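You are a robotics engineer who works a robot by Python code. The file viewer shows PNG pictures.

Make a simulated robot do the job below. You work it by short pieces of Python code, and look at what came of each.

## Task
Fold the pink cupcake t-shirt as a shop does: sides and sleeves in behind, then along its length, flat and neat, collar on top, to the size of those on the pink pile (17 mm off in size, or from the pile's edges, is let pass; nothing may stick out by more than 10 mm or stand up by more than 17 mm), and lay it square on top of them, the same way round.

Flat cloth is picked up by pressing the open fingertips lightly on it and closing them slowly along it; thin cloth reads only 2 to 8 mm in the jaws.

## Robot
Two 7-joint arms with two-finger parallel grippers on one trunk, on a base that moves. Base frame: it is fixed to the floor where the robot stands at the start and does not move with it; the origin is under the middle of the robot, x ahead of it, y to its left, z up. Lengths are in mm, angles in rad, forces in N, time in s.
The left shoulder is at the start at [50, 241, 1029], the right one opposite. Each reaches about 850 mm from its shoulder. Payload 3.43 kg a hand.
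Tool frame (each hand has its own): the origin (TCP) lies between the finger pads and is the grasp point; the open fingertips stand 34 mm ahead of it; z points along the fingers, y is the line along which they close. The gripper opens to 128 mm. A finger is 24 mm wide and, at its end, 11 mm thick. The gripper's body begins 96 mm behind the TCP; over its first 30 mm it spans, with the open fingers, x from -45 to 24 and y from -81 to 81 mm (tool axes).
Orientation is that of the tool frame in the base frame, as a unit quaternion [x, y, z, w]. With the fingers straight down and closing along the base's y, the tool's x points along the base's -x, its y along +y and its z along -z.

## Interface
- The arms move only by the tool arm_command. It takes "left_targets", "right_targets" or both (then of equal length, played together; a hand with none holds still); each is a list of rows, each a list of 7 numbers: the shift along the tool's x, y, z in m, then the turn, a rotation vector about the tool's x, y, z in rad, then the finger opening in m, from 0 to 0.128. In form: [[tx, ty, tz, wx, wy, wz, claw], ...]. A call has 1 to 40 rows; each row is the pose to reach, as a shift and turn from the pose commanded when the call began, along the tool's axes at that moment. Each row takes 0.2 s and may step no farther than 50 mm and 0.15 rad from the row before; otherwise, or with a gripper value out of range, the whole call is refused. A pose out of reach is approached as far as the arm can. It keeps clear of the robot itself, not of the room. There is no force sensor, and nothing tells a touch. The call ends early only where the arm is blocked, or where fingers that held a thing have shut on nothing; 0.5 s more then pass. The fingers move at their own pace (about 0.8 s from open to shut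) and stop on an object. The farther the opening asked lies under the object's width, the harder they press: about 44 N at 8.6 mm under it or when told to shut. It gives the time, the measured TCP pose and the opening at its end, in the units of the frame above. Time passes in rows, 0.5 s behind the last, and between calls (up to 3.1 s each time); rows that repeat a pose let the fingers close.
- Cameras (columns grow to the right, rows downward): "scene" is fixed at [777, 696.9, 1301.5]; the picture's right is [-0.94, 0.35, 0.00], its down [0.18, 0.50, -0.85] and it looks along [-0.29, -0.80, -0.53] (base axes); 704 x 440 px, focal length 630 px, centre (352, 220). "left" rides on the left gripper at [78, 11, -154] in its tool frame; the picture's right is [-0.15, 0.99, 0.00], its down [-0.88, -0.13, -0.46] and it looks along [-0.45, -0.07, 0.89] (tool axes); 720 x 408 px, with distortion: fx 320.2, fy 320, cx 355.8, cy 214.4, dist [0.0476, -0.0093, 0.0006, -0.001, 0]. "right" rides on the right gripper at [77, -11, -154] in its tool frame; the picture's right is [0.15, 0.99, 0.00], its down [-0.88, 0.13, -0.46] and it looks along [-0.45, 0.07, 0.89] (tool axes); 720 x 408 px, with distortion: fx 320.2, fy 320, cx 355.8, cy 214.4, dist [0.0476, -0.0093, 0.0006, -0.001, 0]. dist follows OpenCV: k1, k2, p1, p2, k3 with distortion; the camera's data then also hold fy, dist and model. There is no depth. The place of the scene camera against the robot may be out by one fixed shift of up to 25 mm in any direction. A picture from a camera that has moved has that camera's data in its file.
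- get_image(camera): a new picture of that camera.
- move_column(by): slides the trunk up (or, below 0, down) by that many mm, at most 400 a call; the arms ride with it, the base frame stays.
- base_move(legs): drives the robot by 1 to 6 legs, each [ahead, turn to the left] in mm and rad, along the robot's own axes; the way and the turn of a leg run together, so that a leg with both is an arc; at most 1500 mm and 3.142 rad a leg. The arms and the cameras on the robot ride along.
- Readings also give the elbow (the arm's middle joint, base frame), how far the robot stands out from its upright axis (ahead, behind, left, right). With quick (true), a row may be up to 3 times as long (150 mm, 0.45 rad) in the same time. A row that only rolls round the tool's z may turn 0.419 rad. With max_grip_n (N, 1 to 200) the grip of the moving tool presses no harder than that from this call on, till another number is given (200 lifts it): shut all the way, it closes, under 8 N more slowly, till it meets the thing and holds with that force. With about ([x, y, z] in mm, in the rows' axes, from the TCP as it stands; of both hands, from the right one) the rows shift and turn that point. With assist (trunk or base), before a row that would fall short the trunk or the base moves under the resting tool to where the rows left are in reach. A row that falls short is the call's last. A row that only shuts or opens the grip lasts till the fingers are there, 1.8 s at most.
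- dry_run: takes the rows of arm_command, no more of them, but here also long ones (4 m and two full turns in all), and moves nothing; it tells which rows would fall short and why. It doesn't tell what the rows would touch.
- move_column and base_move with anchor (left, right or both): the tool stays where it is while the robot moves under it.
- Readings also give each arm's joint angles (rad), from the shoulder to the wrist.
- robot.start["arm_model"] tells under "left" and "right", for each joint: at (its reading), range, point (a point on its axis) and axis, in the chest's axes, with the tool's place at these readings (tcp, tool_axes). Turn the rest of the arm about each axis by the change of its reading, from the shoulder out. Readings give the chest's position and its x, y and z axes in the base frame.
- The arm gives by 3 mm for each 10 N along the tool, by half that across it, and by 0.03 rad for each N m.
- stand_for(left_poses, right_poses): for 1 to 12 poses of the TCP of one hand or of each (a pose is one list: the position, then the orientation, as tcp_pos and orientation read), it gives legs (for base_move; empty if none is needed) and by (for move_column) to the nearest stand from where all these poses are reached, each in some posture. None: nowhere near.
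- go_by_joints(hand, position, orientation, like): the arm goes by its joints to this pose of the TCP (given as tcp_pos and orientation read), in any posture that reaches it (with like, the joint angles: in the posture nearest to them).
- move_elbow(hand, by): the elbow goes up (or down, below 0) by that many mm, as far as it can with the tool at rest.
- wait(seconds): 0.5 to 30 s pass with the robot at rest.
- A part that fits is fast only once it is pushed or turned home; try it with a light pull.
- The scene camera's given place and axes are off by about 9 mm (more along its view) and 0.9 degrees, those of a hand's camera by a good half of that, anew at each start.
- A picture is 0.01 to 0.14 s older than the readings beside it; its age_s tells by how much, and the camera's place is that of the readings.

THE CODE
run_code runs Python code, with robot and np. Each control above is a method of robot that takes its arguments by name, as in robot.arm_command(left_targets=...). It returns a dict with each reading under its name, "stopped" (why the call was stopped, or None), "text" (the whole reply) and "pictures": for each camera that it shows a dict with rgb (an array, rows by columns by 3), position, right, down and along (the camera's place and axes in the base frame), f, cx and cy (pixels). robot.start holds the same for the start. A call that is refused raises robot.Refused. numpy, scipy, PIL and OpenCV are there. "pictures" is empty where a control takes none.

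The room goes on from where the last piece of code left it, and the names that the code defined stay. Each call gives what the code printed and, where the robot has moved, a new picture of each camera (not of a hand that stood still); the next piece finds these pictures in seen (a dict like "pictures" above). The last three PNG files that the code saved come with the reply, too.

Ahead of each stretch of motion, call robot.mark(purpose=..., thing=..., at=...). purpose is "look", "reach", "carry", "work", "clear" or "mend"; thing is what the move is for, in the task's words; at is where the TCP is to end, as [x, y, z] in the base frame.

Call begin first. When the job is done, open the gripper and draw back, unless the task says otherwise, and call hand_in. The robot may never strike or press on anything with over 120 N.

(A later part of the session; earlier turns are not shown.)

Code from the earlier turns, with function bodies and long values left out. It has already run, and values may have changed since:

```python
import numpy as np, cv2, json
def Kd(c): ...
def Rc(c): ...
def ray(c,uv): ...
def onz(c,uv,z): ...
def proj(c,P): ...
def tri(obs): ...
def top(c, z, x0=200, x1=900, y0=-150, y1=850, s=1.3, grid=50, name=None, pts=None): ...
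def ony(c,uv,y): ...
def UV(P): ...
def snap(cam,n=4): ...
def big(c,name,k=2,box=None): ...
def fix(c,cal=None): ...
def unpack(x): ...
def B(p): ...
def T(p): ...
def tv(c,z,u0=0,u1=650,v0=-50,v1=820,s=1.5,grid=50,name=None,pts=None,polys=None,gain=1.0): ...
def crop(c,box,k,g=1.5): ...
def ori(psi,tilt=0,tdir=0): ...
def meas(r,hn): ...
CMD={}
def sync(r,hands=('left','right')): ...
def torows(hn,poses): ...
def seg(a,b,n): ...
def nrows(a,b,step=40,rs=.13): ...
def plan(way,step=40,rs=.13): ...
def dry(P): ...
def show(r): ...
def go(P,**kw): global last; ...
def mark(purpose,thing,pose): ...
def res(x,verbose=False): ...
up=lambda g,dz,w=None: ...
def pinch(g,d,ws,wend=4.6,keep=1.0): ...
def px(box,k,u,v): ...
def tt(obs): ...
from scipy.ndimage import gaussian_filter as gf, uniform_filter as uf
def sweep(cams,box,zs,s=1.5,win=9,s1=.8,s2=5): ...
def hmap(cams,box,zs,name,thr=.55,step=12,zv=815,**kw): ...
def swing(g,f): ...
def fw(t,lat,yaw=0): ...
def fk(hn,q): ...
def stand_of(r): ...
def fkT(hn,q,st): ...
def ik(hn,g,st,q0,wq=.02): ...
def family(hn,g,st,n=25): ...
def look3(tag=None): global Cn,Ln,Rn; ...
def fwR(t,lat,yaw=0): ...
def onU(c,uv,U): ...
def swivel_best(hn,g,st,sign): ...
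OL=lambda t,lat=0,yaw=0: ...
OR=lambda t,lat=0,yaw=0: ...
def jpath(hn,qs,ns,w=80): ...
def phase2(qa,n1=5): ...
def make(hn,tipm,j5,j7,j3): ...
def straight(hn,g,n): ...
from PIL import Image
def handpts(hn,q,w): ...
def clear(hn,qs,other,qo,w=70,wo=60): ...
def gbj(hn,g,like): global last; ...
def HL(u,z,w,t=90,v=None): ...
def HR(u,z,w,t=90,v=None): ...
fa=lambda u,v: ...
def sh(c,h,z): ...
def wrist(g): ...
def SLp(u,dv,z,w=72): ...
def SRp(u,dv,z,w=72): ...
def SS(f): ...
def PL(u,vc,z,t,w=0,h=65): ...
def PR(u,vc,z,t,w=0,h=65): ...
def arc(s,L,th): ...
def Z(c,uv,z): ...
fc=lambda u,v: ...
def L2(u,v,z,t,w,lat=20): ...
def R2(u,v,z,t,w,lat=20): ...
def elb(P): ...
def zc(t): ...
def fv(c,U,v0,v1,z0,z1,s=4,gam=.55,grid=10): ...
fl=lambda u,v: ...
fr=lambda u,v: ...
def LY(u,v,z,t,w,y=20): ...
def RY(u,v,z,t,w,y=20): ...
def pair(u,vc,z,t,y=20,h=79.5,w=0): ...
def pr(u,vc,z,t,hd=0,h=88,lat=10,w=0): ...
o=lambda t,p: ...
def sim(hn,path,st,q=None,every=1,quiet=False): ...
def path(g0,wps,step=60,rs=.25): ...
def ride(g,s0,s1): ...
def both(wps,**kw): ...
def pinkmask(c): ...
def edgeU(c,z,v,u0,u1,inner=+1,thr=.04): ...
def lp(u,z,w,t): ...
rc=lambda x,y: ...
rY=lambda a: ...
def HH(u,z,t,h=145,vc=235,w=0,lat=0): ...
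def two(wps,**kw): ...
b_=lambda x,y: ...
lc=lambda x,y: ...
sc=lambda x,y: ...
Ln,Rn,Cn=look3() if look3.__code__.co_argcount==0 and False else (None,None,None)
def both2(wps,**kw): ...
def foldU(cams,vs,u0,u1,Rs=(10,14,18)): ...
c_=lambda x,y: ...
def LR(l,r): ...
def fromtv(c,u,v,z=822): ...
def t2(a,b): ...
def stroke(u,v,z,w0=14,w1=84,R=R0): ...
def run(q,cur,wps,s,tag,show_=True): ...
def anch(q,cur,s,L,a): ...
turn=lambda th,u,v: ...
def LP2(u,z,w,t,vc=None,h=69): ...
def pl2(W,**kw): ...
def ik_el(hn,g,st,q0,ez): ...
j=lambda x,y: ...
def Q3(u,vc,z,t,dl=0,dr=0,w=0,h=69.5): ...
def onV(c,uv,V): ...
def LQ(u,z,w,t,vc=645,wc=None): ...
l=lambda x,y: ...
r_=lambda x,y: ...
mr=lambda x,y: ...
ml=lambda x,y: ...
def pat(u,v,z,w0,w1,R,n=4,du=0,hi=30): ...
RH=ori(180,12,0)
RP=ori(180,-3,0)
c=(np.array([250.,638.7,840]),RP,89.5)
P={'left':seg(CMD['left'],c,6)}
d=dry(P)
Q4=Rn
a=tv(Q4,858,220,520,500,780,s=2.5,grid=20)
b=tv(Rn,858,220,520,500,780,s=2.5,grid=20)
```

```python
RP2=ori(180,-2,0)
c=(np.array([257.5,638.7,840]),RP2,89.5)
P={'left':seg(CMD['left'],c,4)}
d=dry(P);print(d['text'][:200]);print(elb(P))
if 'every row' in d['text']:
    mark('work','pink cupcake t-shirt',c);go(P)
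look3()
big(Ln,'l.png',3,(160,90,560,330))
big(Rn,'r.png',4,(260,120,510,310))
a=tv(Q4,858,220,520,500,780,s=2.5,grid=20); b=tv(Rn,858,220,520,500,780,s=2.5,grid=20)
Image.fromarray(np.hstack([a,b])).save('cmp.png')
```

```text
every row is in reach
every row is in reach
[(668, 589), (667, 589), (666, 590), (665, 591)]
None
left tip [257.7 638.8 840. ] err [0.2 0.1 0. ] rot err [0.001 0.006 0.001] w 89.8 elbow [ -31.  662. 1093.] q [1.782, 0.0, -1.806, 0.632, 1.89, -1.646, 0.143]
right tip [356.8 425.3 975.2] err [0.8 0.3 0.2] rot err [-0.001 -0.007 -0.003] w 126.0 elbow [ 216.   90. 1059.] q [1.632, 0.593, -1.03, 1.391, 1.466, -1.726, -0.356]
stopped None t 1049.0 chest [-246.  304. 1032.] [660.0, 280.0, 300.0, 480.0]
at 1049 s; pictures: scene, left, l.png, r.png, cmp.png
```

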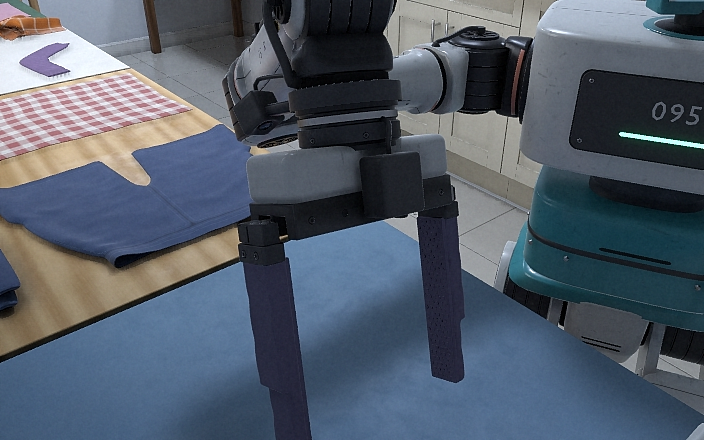

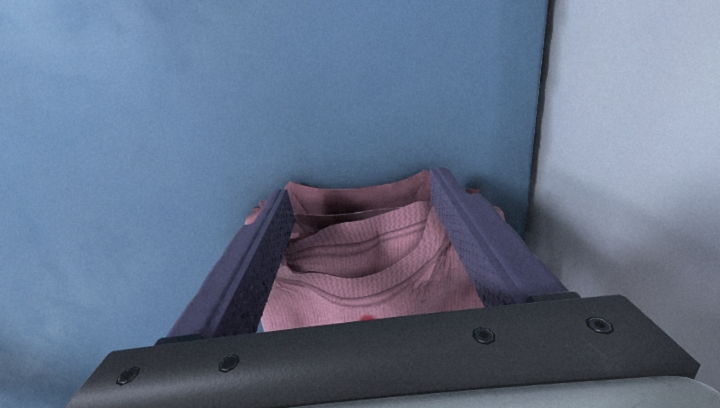

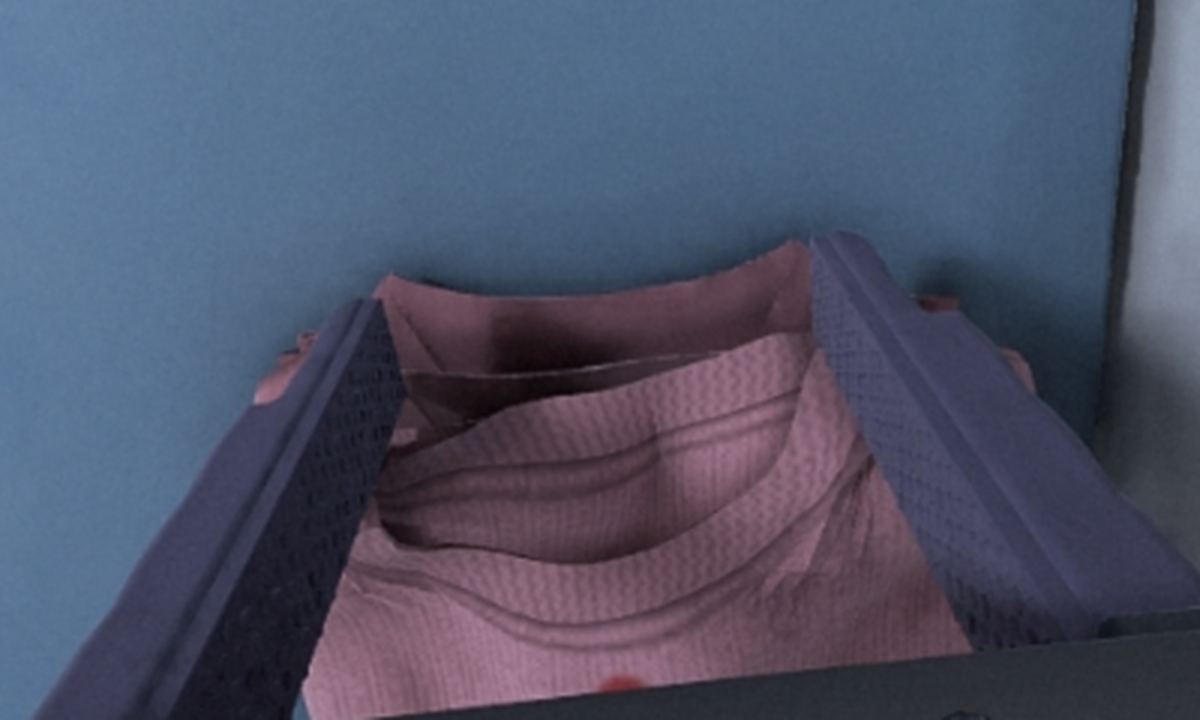

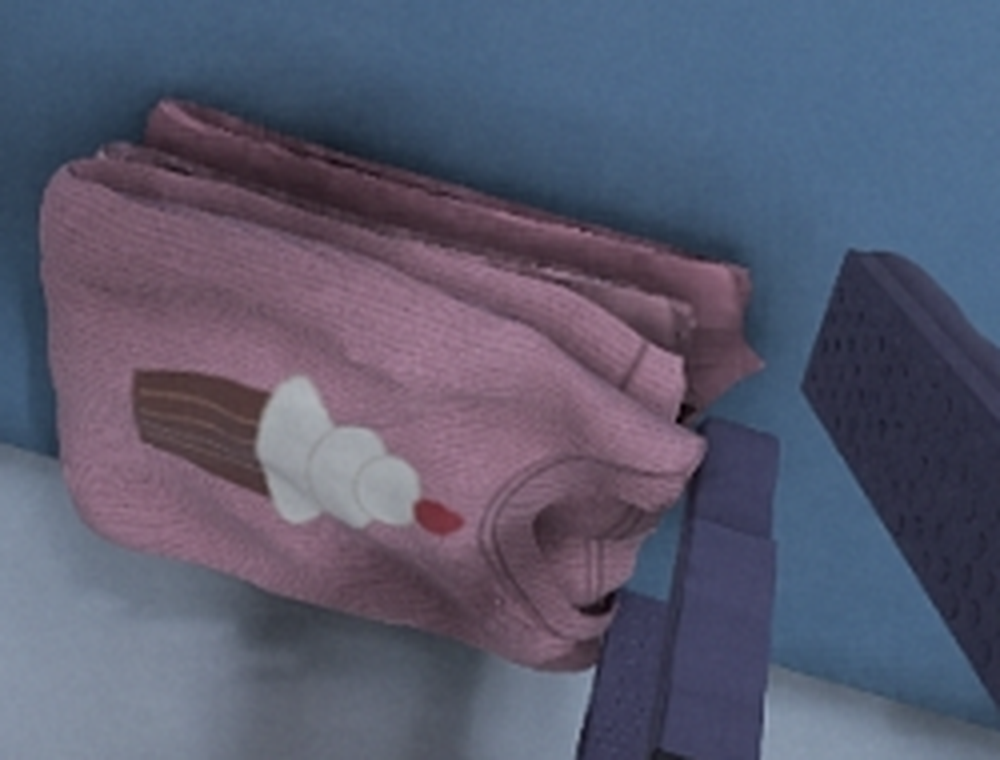

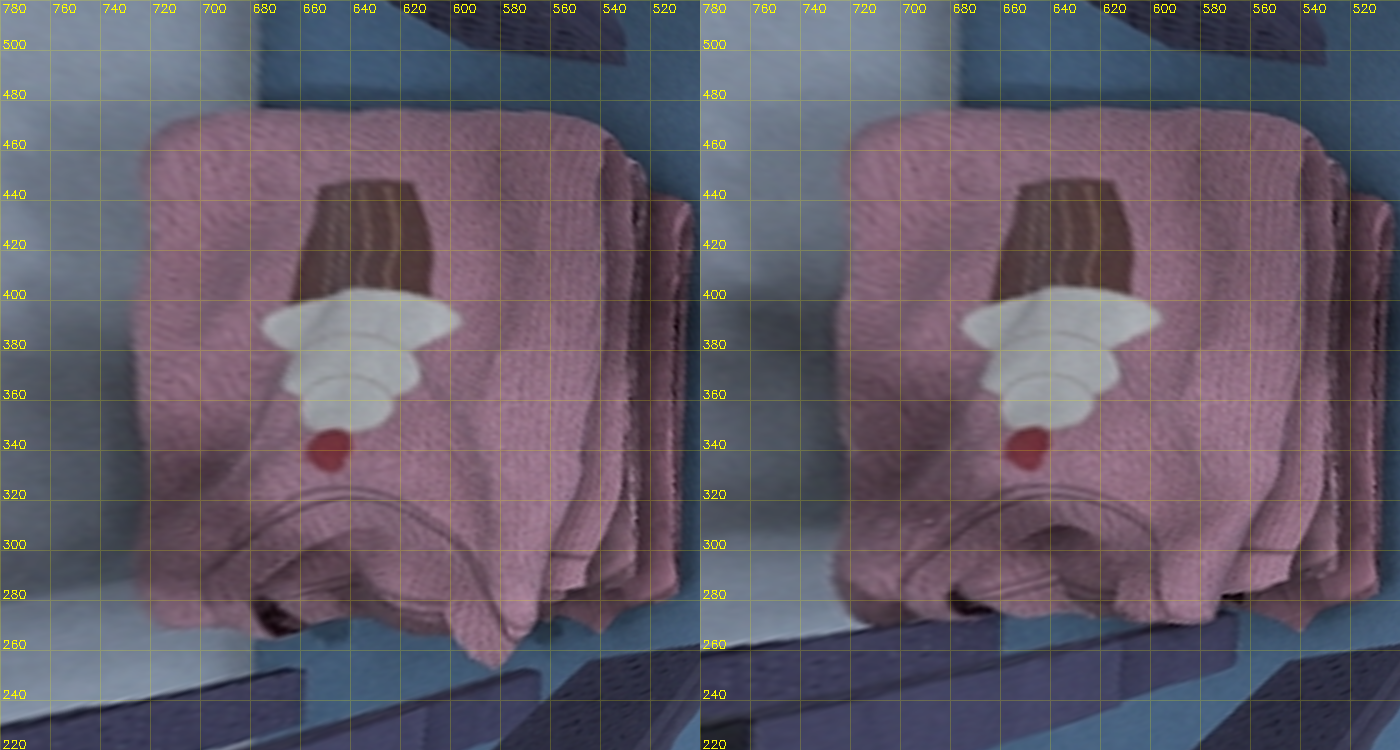

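```python
a=(np.array([238.,638.7,840]),RP,89.5)
b=(np.array([238.,638.7,875]),RP,92)
c=(np.array([285.,637,925]),RH,100)
P={'left':seg(CMD['left'],a,4)+seg(a,b,2)+seg(b,c,3)}
d=dry(P);print(d['text'][:200]);print(elb(P))
if 'every row' in d['text']:
    mark('clear','pink cupcake t-shirt',c);go(P)
look3()
hmap([Ln,Rn],(240,500,520,760),np.arange(825,890,.5),'h.png',zv=860,step=12,thr=.5)
big(Ln,'l.png',6,(245,70,480,200))
big(Rn,'r.png',4,(260,120,510,310))
```

```text
every row is in reach
every row is in reach
[(671, 587), (677, 584), (682, 580), (687, 576), (683, 579), (679, 582), (684, 578), (690, 574), (694, 570)]
None
left tip [285.5 636.8 925.4] err [ 0.5 -0.2  0.4] rot err [-0.006 -0.001  0.001] w 100.6 elbow [ -63.  695. 1140.] q [1.932, 0.141, -1.738, 0.871, 1.869, -1.51, 0.255]
right tip [356.8 425.3 975.2] err [0.8 0.3 0.2] rot err [-0.001 -0.007 -0.003] w 126.0 elbow [ 216.   90. 1060.] q [1.632, 0.595, -1.03, 1.393, 1.466, -1.726, -0.356]
stopped None t 1051.7 chest [-246.  304. 1033.] [660.0, 280.0, 330.0, 480.0]
at 1052 s; pictures: scene, left, h.png, l.png, r.png
```

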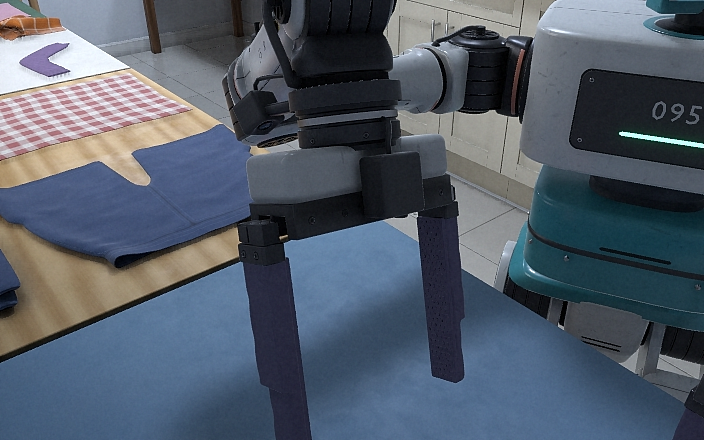

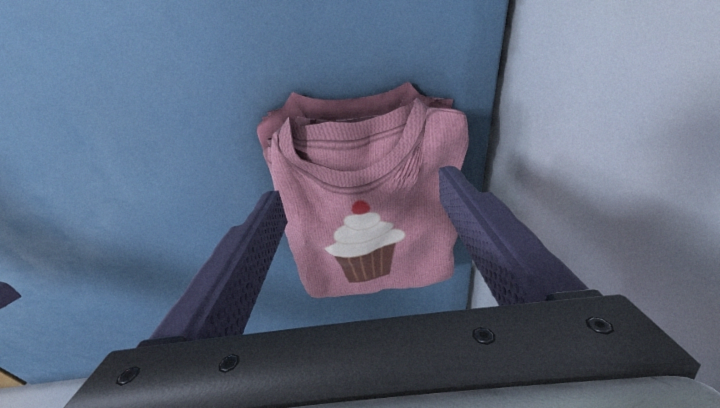

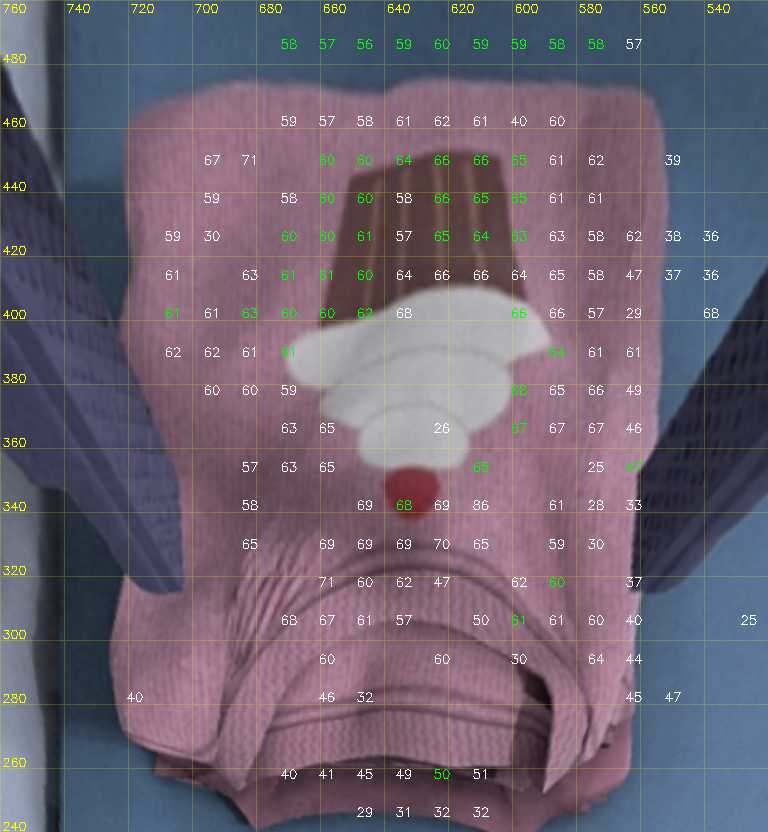

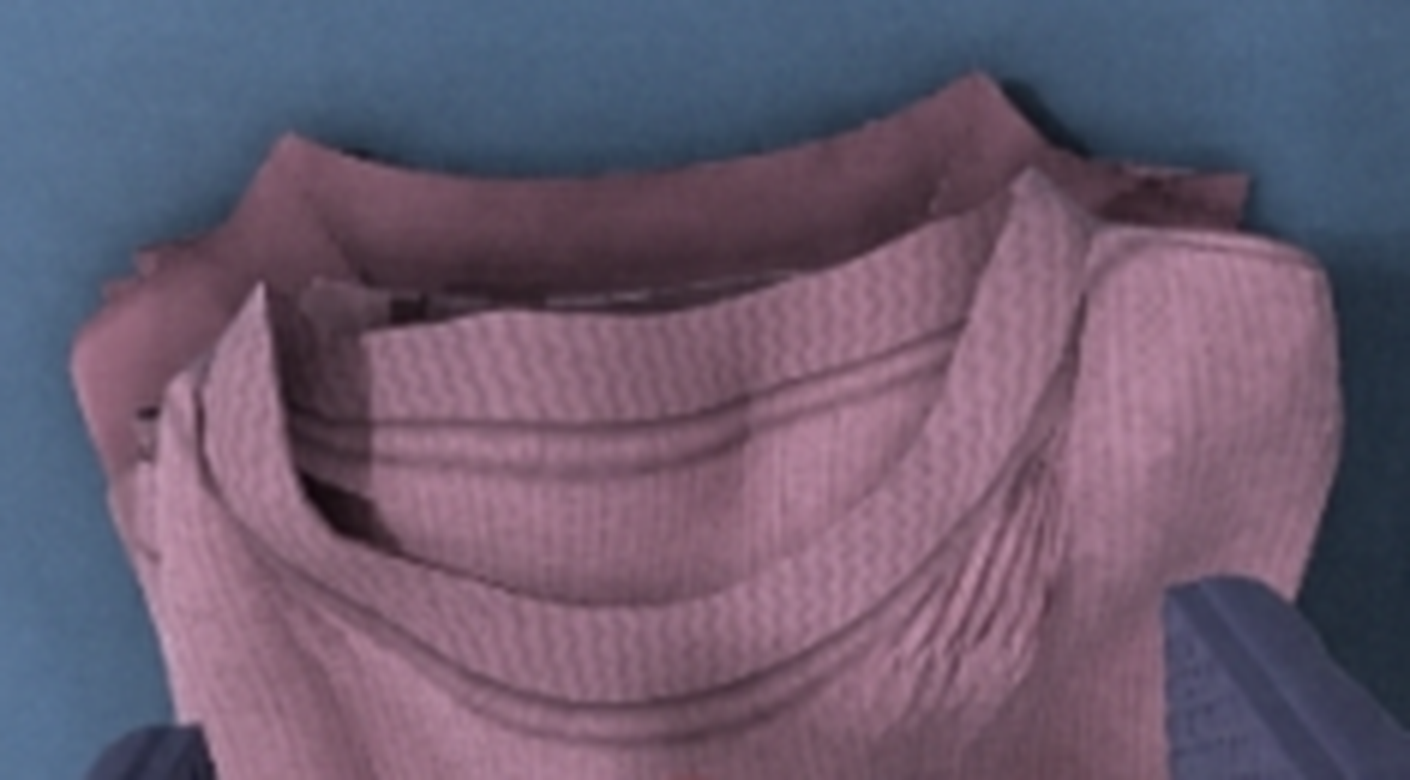

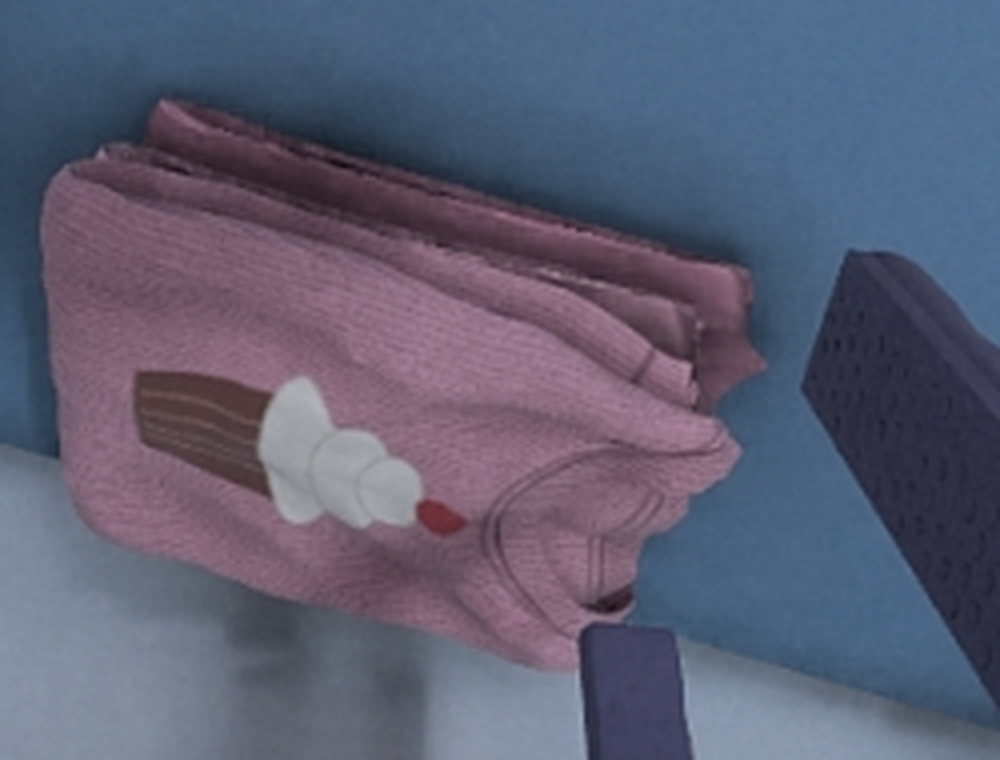

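```python
print('R tip',tt([(Ln,(245+262/6-.4,70+284/6-.4)),(Rn,(260+741/4-.4,120+452/4-.4))]))
print('low R tip',tt([(Ln,(245+290/6-.4,70+133/6-.4)),(Rn,(260+766/4-.4,120+366/4-.4))]))
print('L tip',tt([(Ln,(245+1031/6-.4,70+168/6-.4)),(Rn,(260+635/4-.4,120+590/4-.4))]))
print('pile top R tip?',Z(Ln,(245+314/6,70+282/6),828), 'pile top L',Z(Ln,(245+1050/6,70+152/6),822))
big(Ln,'l.png',4,(240,70,490,310))
big(Rn,'r.png',8,(380,170,470,300))
```

```text
R tip (array([257.6, 587.5, 847.7]), [[0.3, 0.4], [0.3, -0.1]])
low R tip (array([251.5, 588.2, 808.3]), [[0.2, 0.3], [0.2, -0.1]])
L tip (array([262.8, 689.9, 835.8]), [[0.2, 0.4], [0.3, -0.1]])
pile top R tip? [[266. 590. 828.]] pile top L [[266. 695. 822.]]
at 1052 s; pictures: l.png, r.png
```

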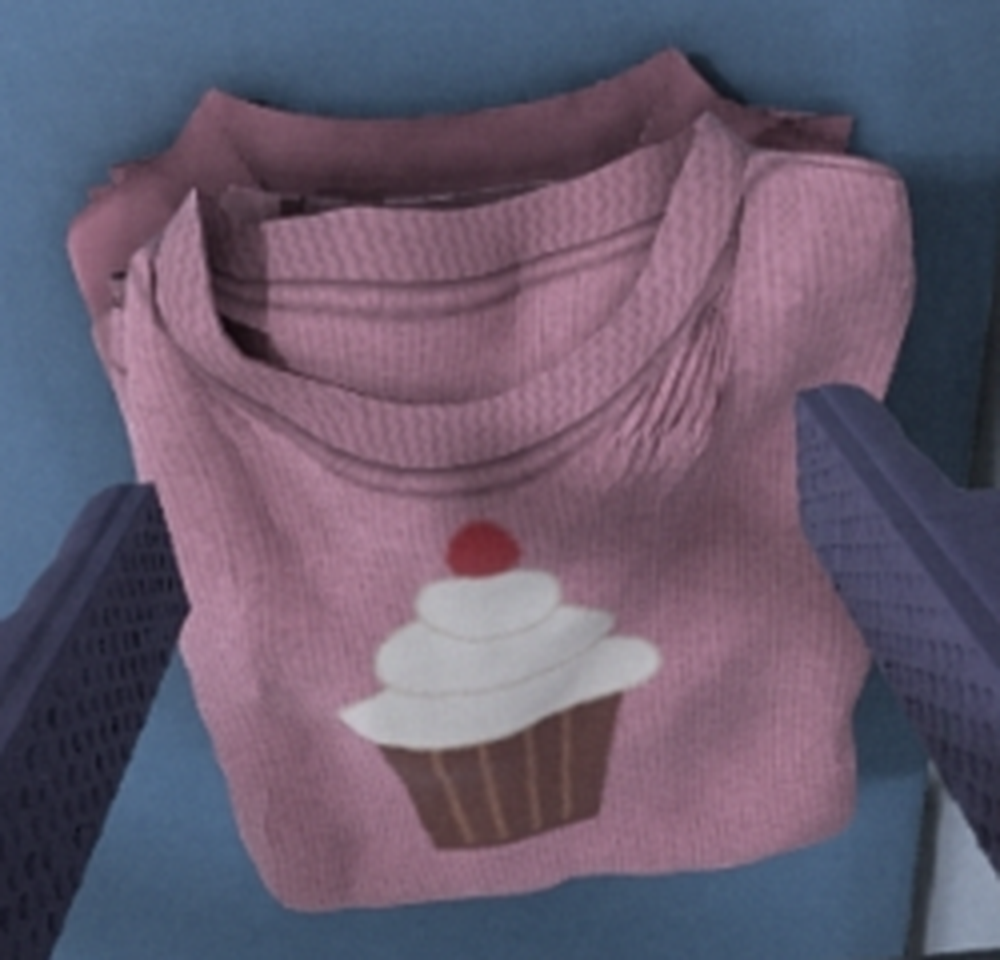

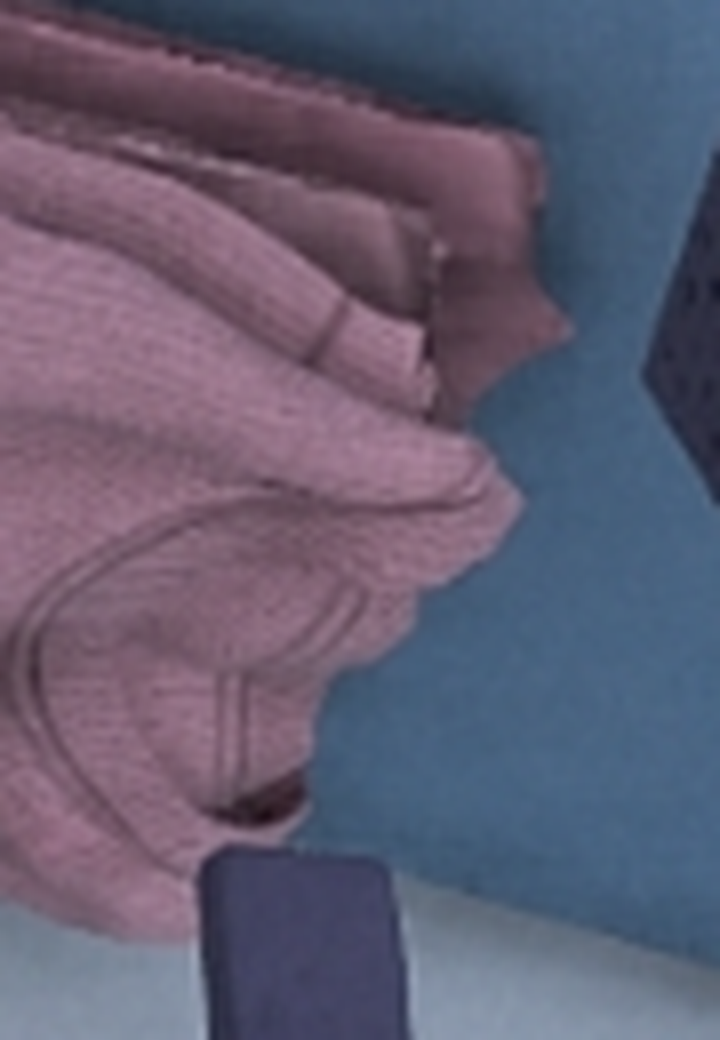

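```python
box=(250,490,540,740)
Zs,Qs=sweep([Ln,Rn],box,np.arange(842,882,.5),s=1.5,win=9)
import matplotlib
```

```text
Traceback (most recent call last):
  File "code336", line 3, in <module>
    import matplotlib
ModuleNotFoundError: No module named 'matplotlib'
at 1052 s; pictures: none, as the robot has not moved
```

```python
box=(250,490,540,740)
Zs,Qs=sweep([Ln,Rn],box,np.arange(842,882,.5),s=1.5,win=9)
col=cv2.applyColorMap(np.clip((Zs-850)/25*255,0,255).astype(np.uint8),cv2.COLORMAP_JET)[...,::-1].copy()
im=tv(Ln,862,*box,s=1.5,grid=0)
col[Qs<.4]=0
out=np.hstack([cv2.resize(col,None,fx=2.2,fy=2.2,interpolation=cv2.INTER_NEAREST),cv2.resize(tv(Ln,864,*box,s=3.3,grid=20),(int(round(col.shape[1]*2.2)),int(round(col.shape[0]*2.2))))])
Image.fromarray(out).save('h.png')
m=Qs>.5
print(np.percentile(Zs[m],[5,25,50,75,90,95,98]))
print('cherry',tt([(Ln,(240+483/4-.4,70+550/4-.4)),(Rn,(260+440/4-.4,120+517/4-.4))]))
print('cream R',tt([(Ln,(240+339/4-.4,70+715/4-.4)),(Rn,(260+302/4-.4,120+376/4-.4))]))
print('cream L',tt([(Ln,(240+661/4-.4,70+660/4-.4)),(Rn,(260+297/4-.4,120+523/4-.4))]))
print('cup R',tt([(Ln,(240+438/4-.4,70+848/4-.4)),(Rn,(260+135/4-.4,120+374/4-.4))]))
print('cup L',tt([(Ln,(240+598/4-.4,70+814/4-.4)),(Rn,(260+142/4-.4,120+442/4-.4))]))
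```

```text
[847.  858.5 861.  865.  867.  868.5 870. ]
cherry (array([339.9, 632.5, 868.8]), [[0.2, 0.4], [0.3, -0.2]])
cream R (array([391.5, 588.9, 863. ]), [[0.4, 0.7], [0.6, -0.3]])
cream L (array([387.7, 670.9, 860.7]), [[-0.0, -0.0], [-0.0, -0.0]])
cup R (array([443.8, 605.8, 866.2]), [[0.2, 0.4], [0.4, -0.3]])
cup L (array([445.2, 650.7, 859.2]), [[-0.0, 0.0], [0.0, -0.0]])
at 1052 s; pictures: h.png
```

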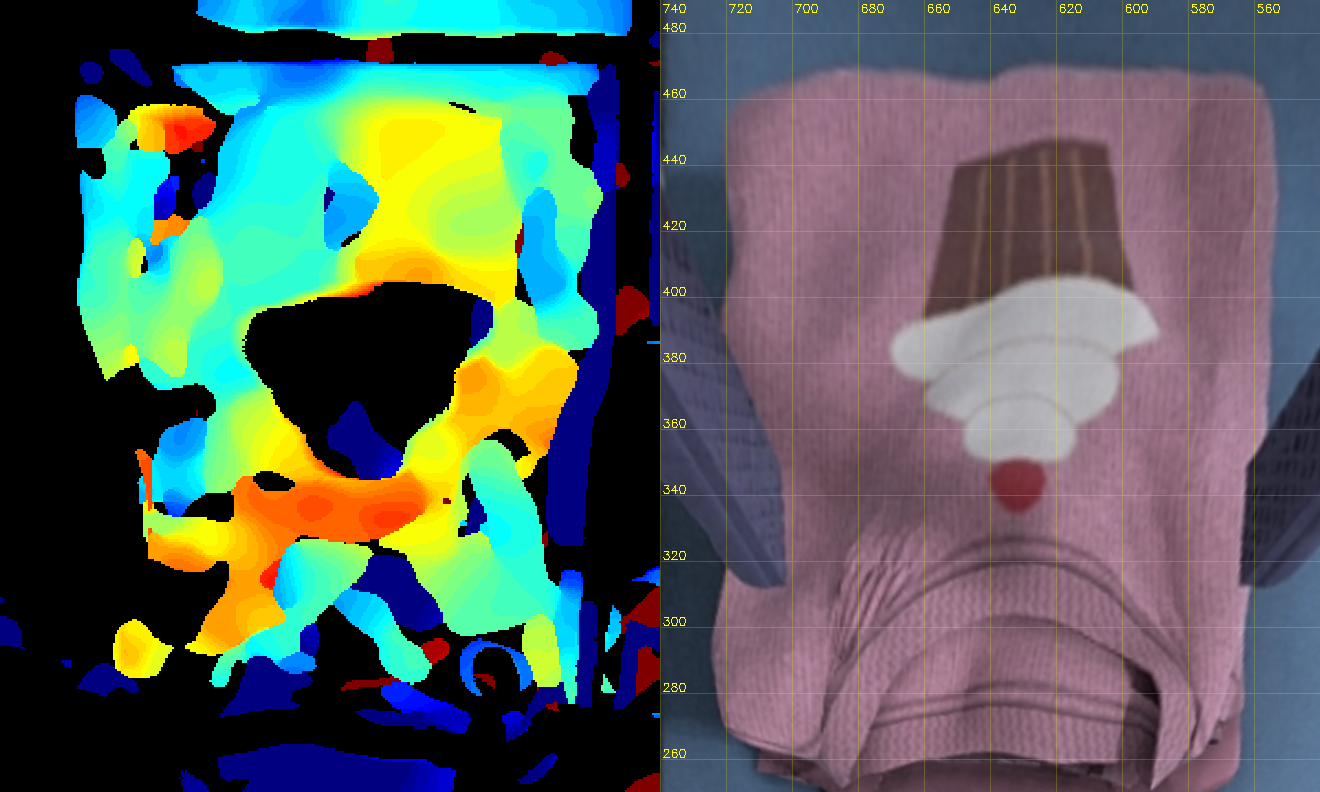

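```python
for tl in (16,19,22):
    R_=ori(180,tl,0)
    a=(np.array([342.,638,890]),R_,22);b=(np.array([342.,638,850]),R_,22)
    P={'left':path(CMD['left'],[a,b],22,.1)}
    d=dry(P);print(tl,d['text'][:200]);print(elb(P))
```

```text
every row is in reach
16 every row is in reach
[(683, 579), (670, 588), (652, 598), (659, 594), (665, 591)]
None
every row is in reach
19 every row is in reach
[(690, 574), (684, 579), (677, 584), (682, 580), (686, 577)]
None
every row is in reach
22 every row is in reach
[(695, 569), (696, 569), (695, 570), (699, 567), (703, 564)]
None
at 1052 s; pictures: scene
```

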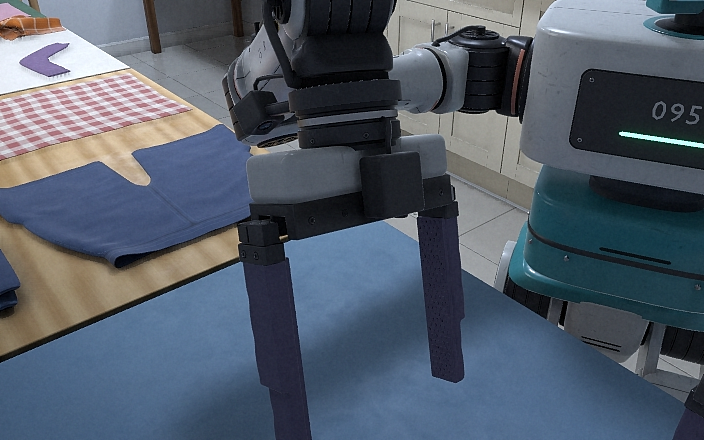

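```python
Q5L,Q5R=Ln,Rn
R_=ori(180,17,0)
a=(np.array([340.,638,885]),R_,20)
rows=seg(CMD['left'],a,4)+[(np.array([340.,638,z]),R_,w) for z,w in ((873,20),(865,20),(859,20),(854,24),(851,28))]
P={'left':rows}
d=dry(P);print(d['text'][:200]);print(elb(P))
if 'every row' in d['text']:
    mark('work','pink cupcake t-shirt',rows[-1]);go(P)
look3()
big(Rn,'r.png',4,(260,120,510,310))
big(Ln,'l.png',2,(0,0,720,408))
```

```text
every row is in reach
every row is in reach
[(689, 574), (683, 579), (675, 585), (666, 590), (670, 588), (672, 587), (674, 586), (675, 585), (675, 585)]
None
left tip [340.4 637.8 851.3] err [ 0.4 -0.2  0.3] rot err [-0.001 -0.001  0.003] w 27.5 elbow [ -36.  674. 1095.] q [1.784, 0.042, -1.787, 0.716, 1.81, -1.307, 0.194]
right tip [356.8 425.2 975.2] err [0.8 0.2 0.2] rot err [-0.001 -0.007 -0.003] w 126.0 elbow [ 216.   90. 1060.] q [1.63, 0.595, -1.03, 1.395, 1.466, -1.724, -0.356]
stopped None t 1054.1 chest [-246.  304. 1034.] [700.0, 280.0, 300.0, 480.0]
at 1055 s; pictures: scene, left, r.png, l.png
```

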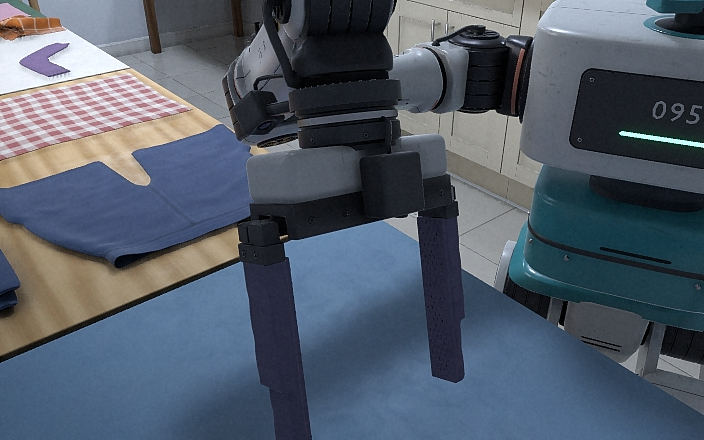

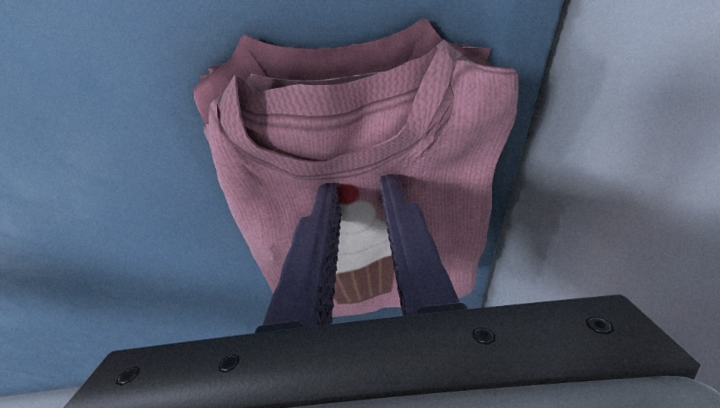

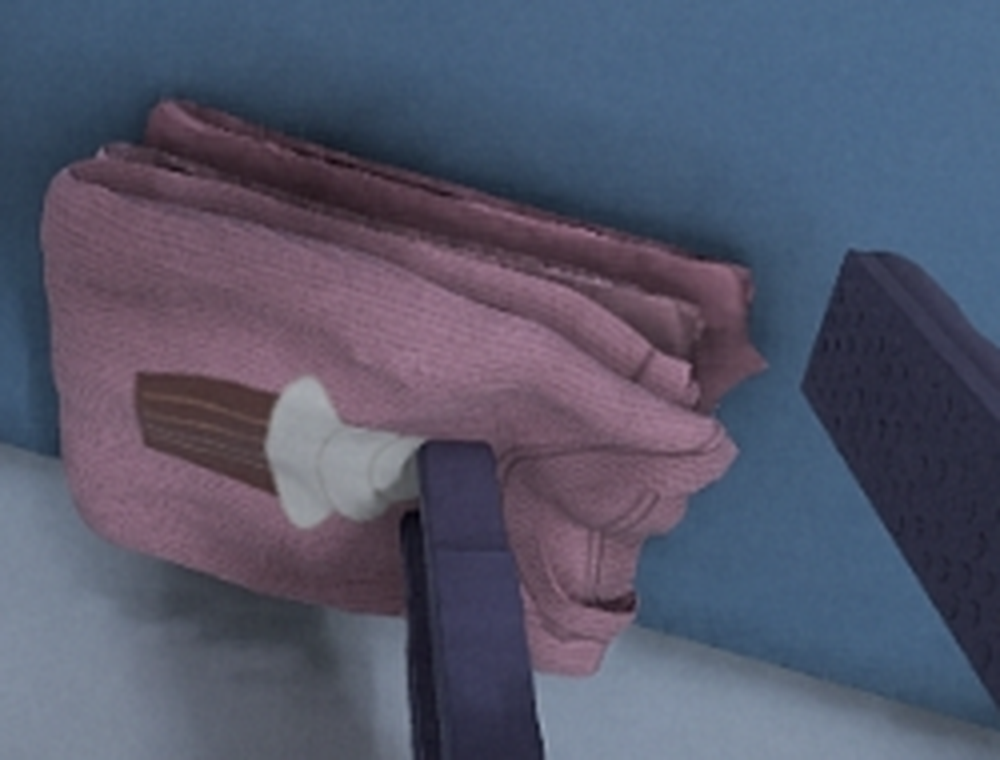

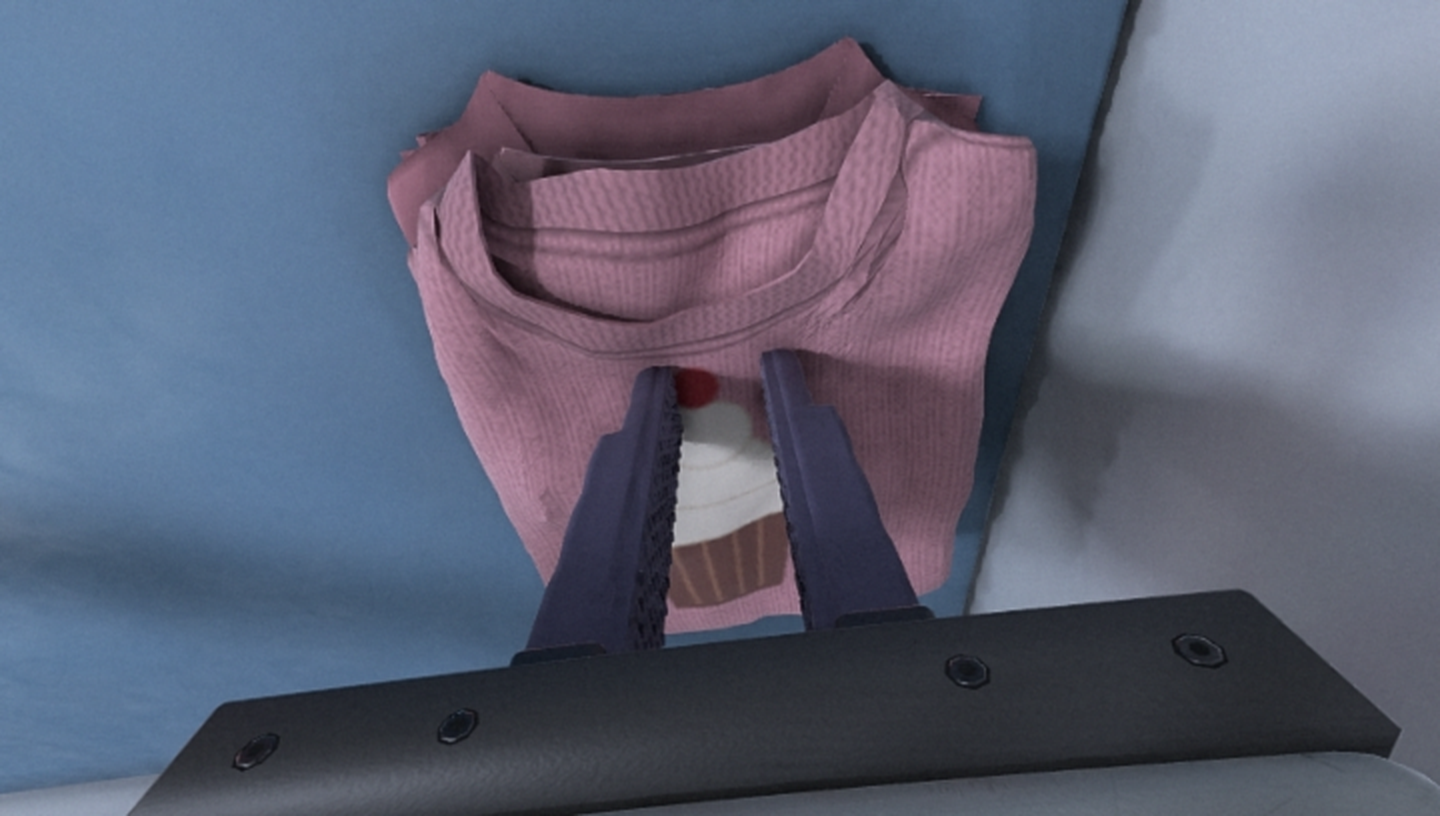

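```python
c=(np.array([305.,637,925]),ori(180,15,0),100)
rows=[(np.array([340.,638,z]),R_,w) for z,w in ((859,28),(870,28),(885,34))]
P={'left':rows+seg(rows[-1],c,3)}
d=dry(P);print(d['text'][:200]);print(elb(P))
if 'every row' in d['text']:
    mark('clear','pink cupcake t-shirt',c);go(P)
look3()
def hcol(name='h.png',cams=None):
    box=(250,490,540,740)
    Zs,Qs=sweep2(cams or [Ln,Rn],box,np.arange(842,882,.5))
    col=cv2.applyColorMap(np.clip((Zs-850)/25*255,0,255).astype(np.uint8),cv2.COLORMAP_JET)[...,::-1].copy()
    col[Qs<.4]=0
    A=cv2.resize(col,None,fx=2.2,fy=2.2,interpolation=cv2.INTER_NEAREST)
    Bm=cv2.resize(tv((cams or [Ln])[0],864,*box,s=3.3,grid=20),(A.shape[1],A.shape[0]))
    for u in np.arange(box[0]+6,box[1],12):
        for v in np.arange(box[2]+6,box[3],12):
            i,j=int((box[1]-u)*1.5),int((box[3]-v)*1.5)
            if Qs[i,j]>.45: cv2.putText(Bm,str(int(round(Zs[i,j]-800))),(int((box[3]-v)*3.3)-8,int((box[1]-u)*3.3)+4),0,.42,(0,160,0) if Qs[i,j]>.7 else (0,0,0),1)
    Image.fromarray(np.hstack([A,Bm])).save(name)
    print(np.percentile(Zs[Qs>.5],[5,25,50,75,90,95,98]))
def sweep2(cams,box,zs,s=1.5,win=9,s1=.8,s2=4):
    sc=[]
    for z in zs:
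        F=[];M=[]
        for c in cams:
            im=tv(c,z,*box,s=s,grid=0).astype(np.float32);g=np.log(im.mean(2)+5)
            m=(im[...,0]>im[...,2]*.93)&(im[...,0]>40)
            F.append(gf(g,s1*s)-gf(g,s2*s));M.append(gf(m.astype(float),win*s*.4)>.95)
        a,b=F[:2];w=win*s*.6
        n=gf(a*b,w)/np.sqrt(gf(a*a,w)*gf(b*b,w)+1e-10)
        sc.append(np.where(M[0]&M[1],n,-1))
    sc=np.array(sc);return np.array(zs)[sc.argmax(0)],sc.max(0)
hcol('h0.png',[Q5L,Q5R]);hcol('h.png')
big(Rn,'r.png',4,(260,120,510,310))
```

```text
every row is in reach
every row is in reach
[(673, 586), (671, 587), (666, 590), (675, 584), (682, 579), (688, 575)]
None
left tip [305.5 637.6 925.7] err [0.5 0.6 0.7] rot err [0.002 0.001 0.002] w 100.0 elbow [ -56.  688. 1134.] q [1.911, 0.112, -1.717, 0.82, 1.829, -1.47, 0.237]
right tip [356.8 425.4 975.2] err [0.8 0.4 0.2] rot err [-0.001 -0.007 -0.003] w 126.0 elbow [ 216.   90. 1060.] q [1.63, 0.595, -1.03, 1.395, 1.466, -1.724, -0.356]
stopped None t 1056.4 chest [-246.  304. 1034.] [680.0, 280.0, 320.0, 480.0]
[848.  860.  862.5 866.  867.5 868.  869.5]
[848.5 858.5 860.5 864.  866.  866.5 867.5]
at 1056 s; pictures: scene, left, h0.png, h.png, r.png
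```

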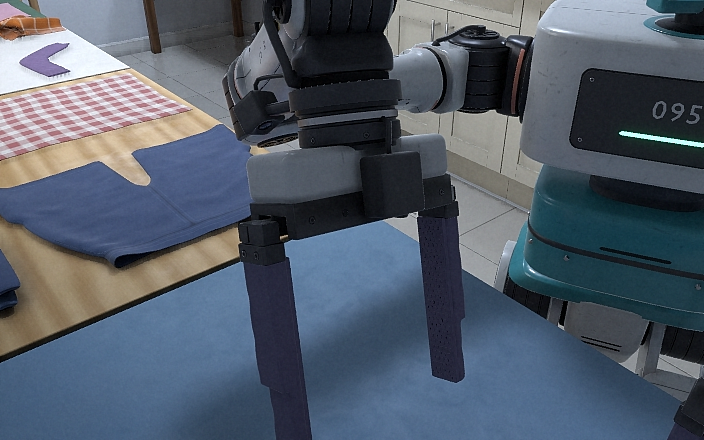

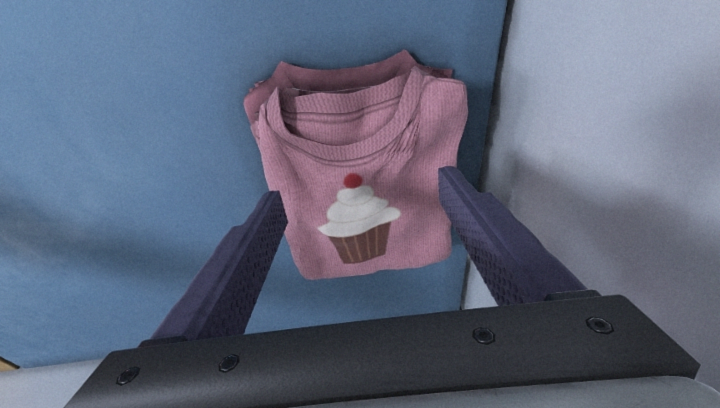

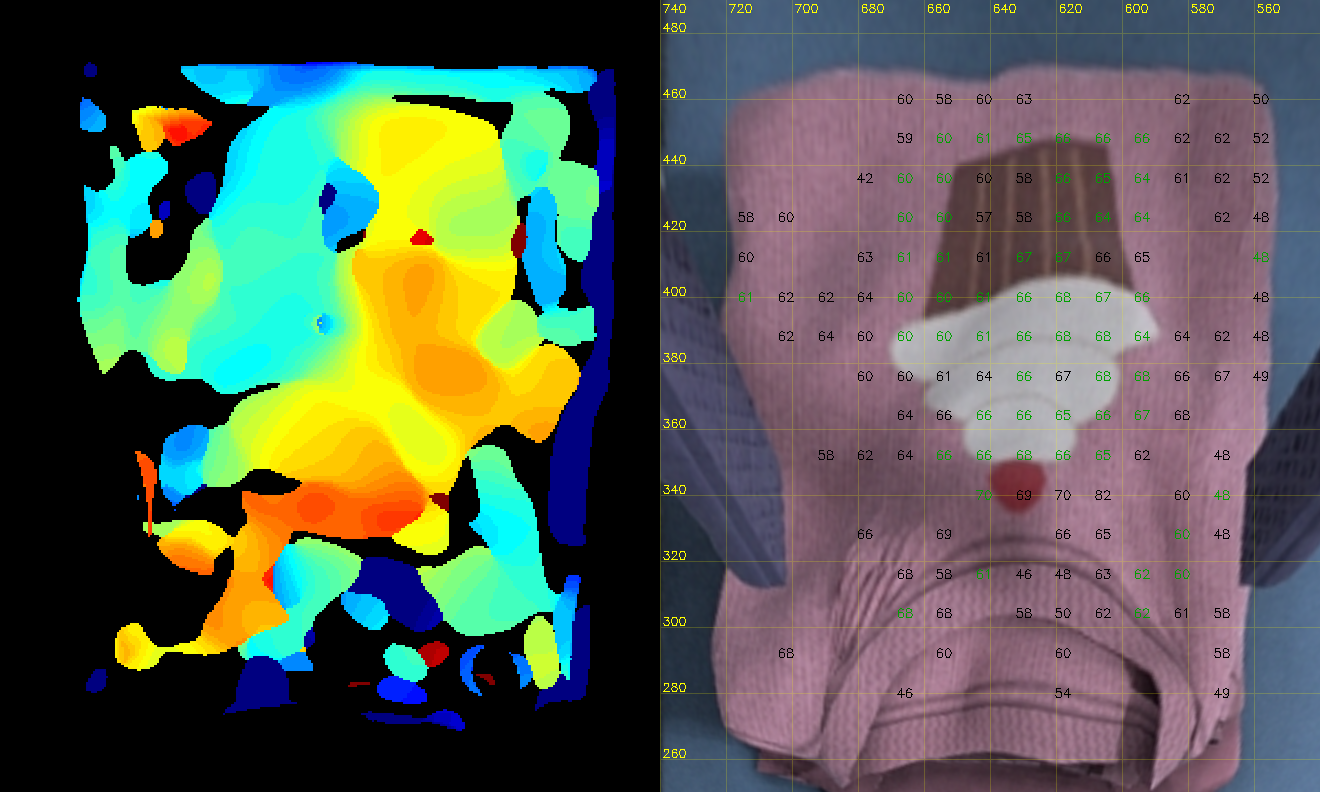

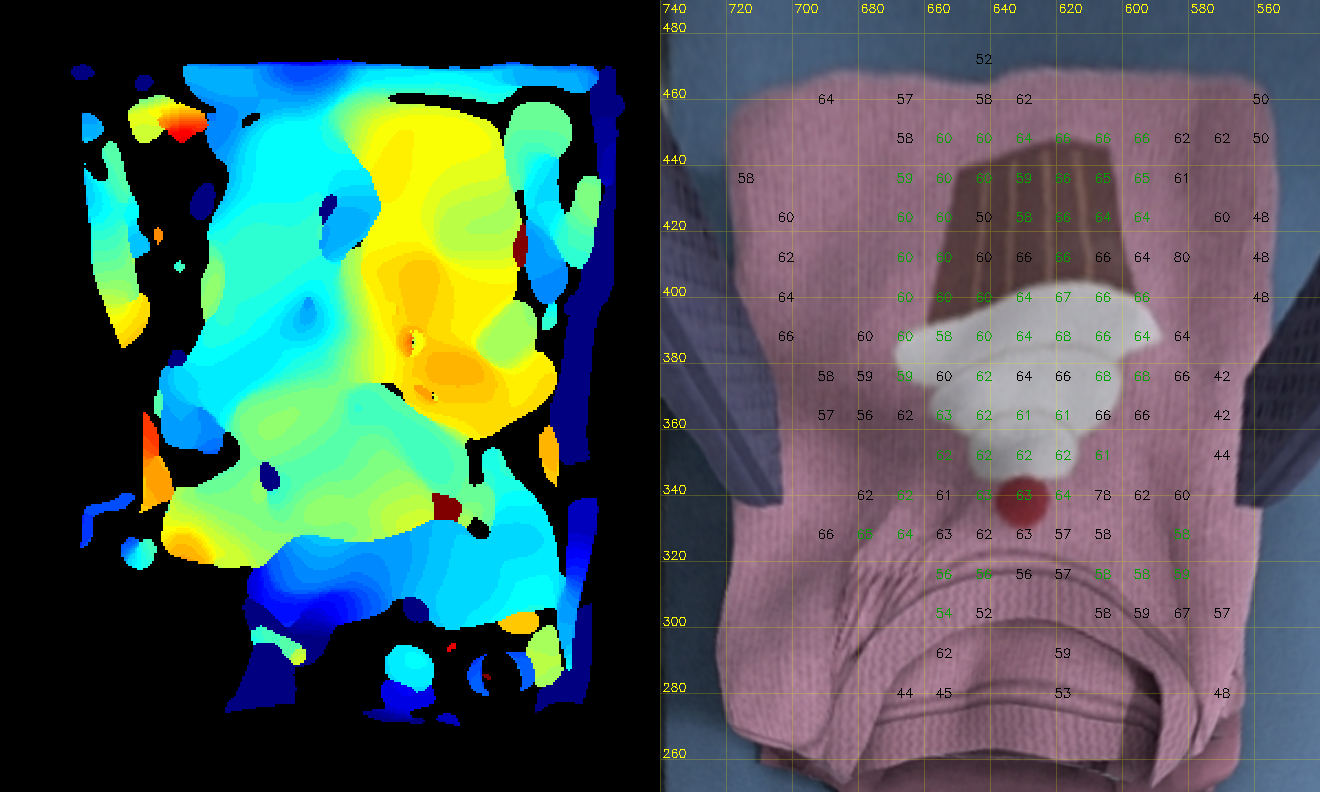

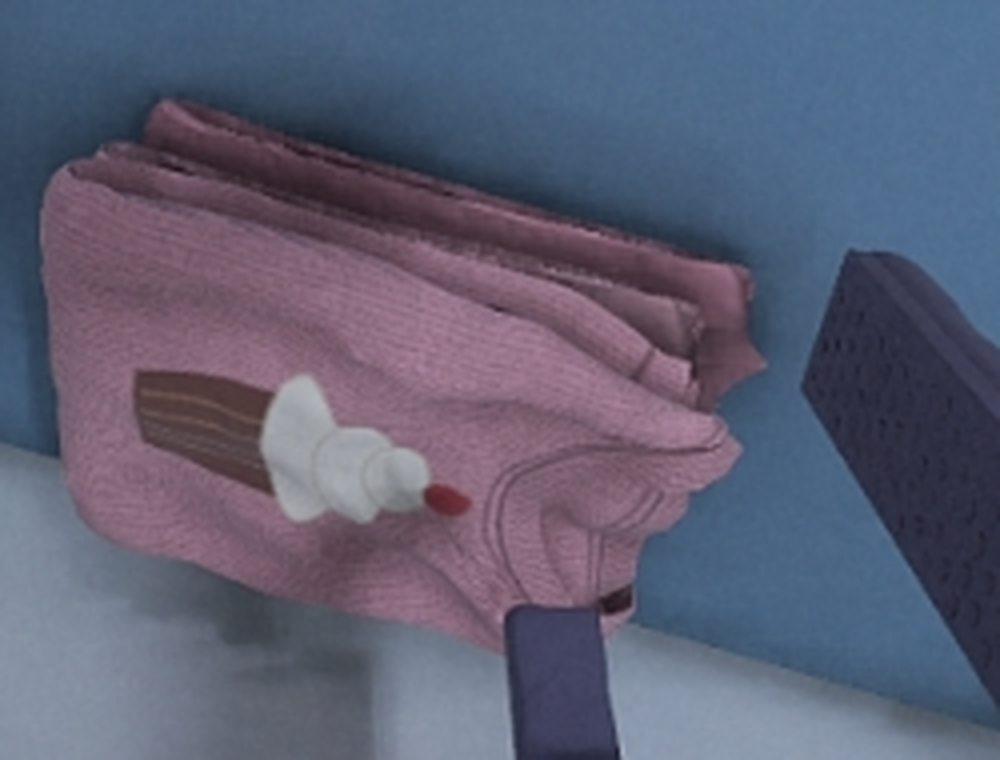

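```python
def press(u,v,z,w0,w1,tl,top=884):
    R=ori(180,tl,0)
    return [(np.array([u,v,zz],float),R,w) for zz,w in ((top,w0),(z+19,w0),(z+10,w0),(z+4,(w0+w1)/2),(z,w1),(z,w1),(z+9,w1),(z+20,w1),(top,w1))]
A=press(334,636,852,78,84,16)
Bp=press(386,647,853.5,80,86,28,886)
C=press(413,612,854.5,13,19,32,888)
D=press(451,612,856.5,13,19,40,890)
rows=seg(CMD['left'],A[0],2)+A[1:]+seg(A[-1],Bp[0],2)+Bp[1:]
P={'left':rows}
d=dry(P);print(d['text'][:200]);print(elb(P))
rows2=seg(Bp[-1],C[0],3)+C[1:]+seg(C[-1],D[0],2)+D[1:]
print(elb({'left':rows2}),len(rows),len(rows2))
```

```text
every row is in reach
every row is in reach
[(681, 581), (669, 588), (673, 586), (675, 585), (676, 584), (677, 583), (677, 583), (675, 584), (673, 586), (669, 588), (674, 587), (678, 587), (681, 585), (682, 584), (684, 583), (684, 582), (684, 582), (683, 583), (681, 585), (678, 587)]
None
[(670, 588), (662, 589), (653, 591), (657, 589), (658, 588), (659, 587), (660, 587), (660, 587), (659, 588), (657, 589), (653, 591), (650, 593), (644, 596), (647, 594), (648, 594), (649, 593), (649, 593), (649, 593), (648, 594), (647, 594), (644, 596)]
None 20 21
at 1056 s; pictures: scene
```

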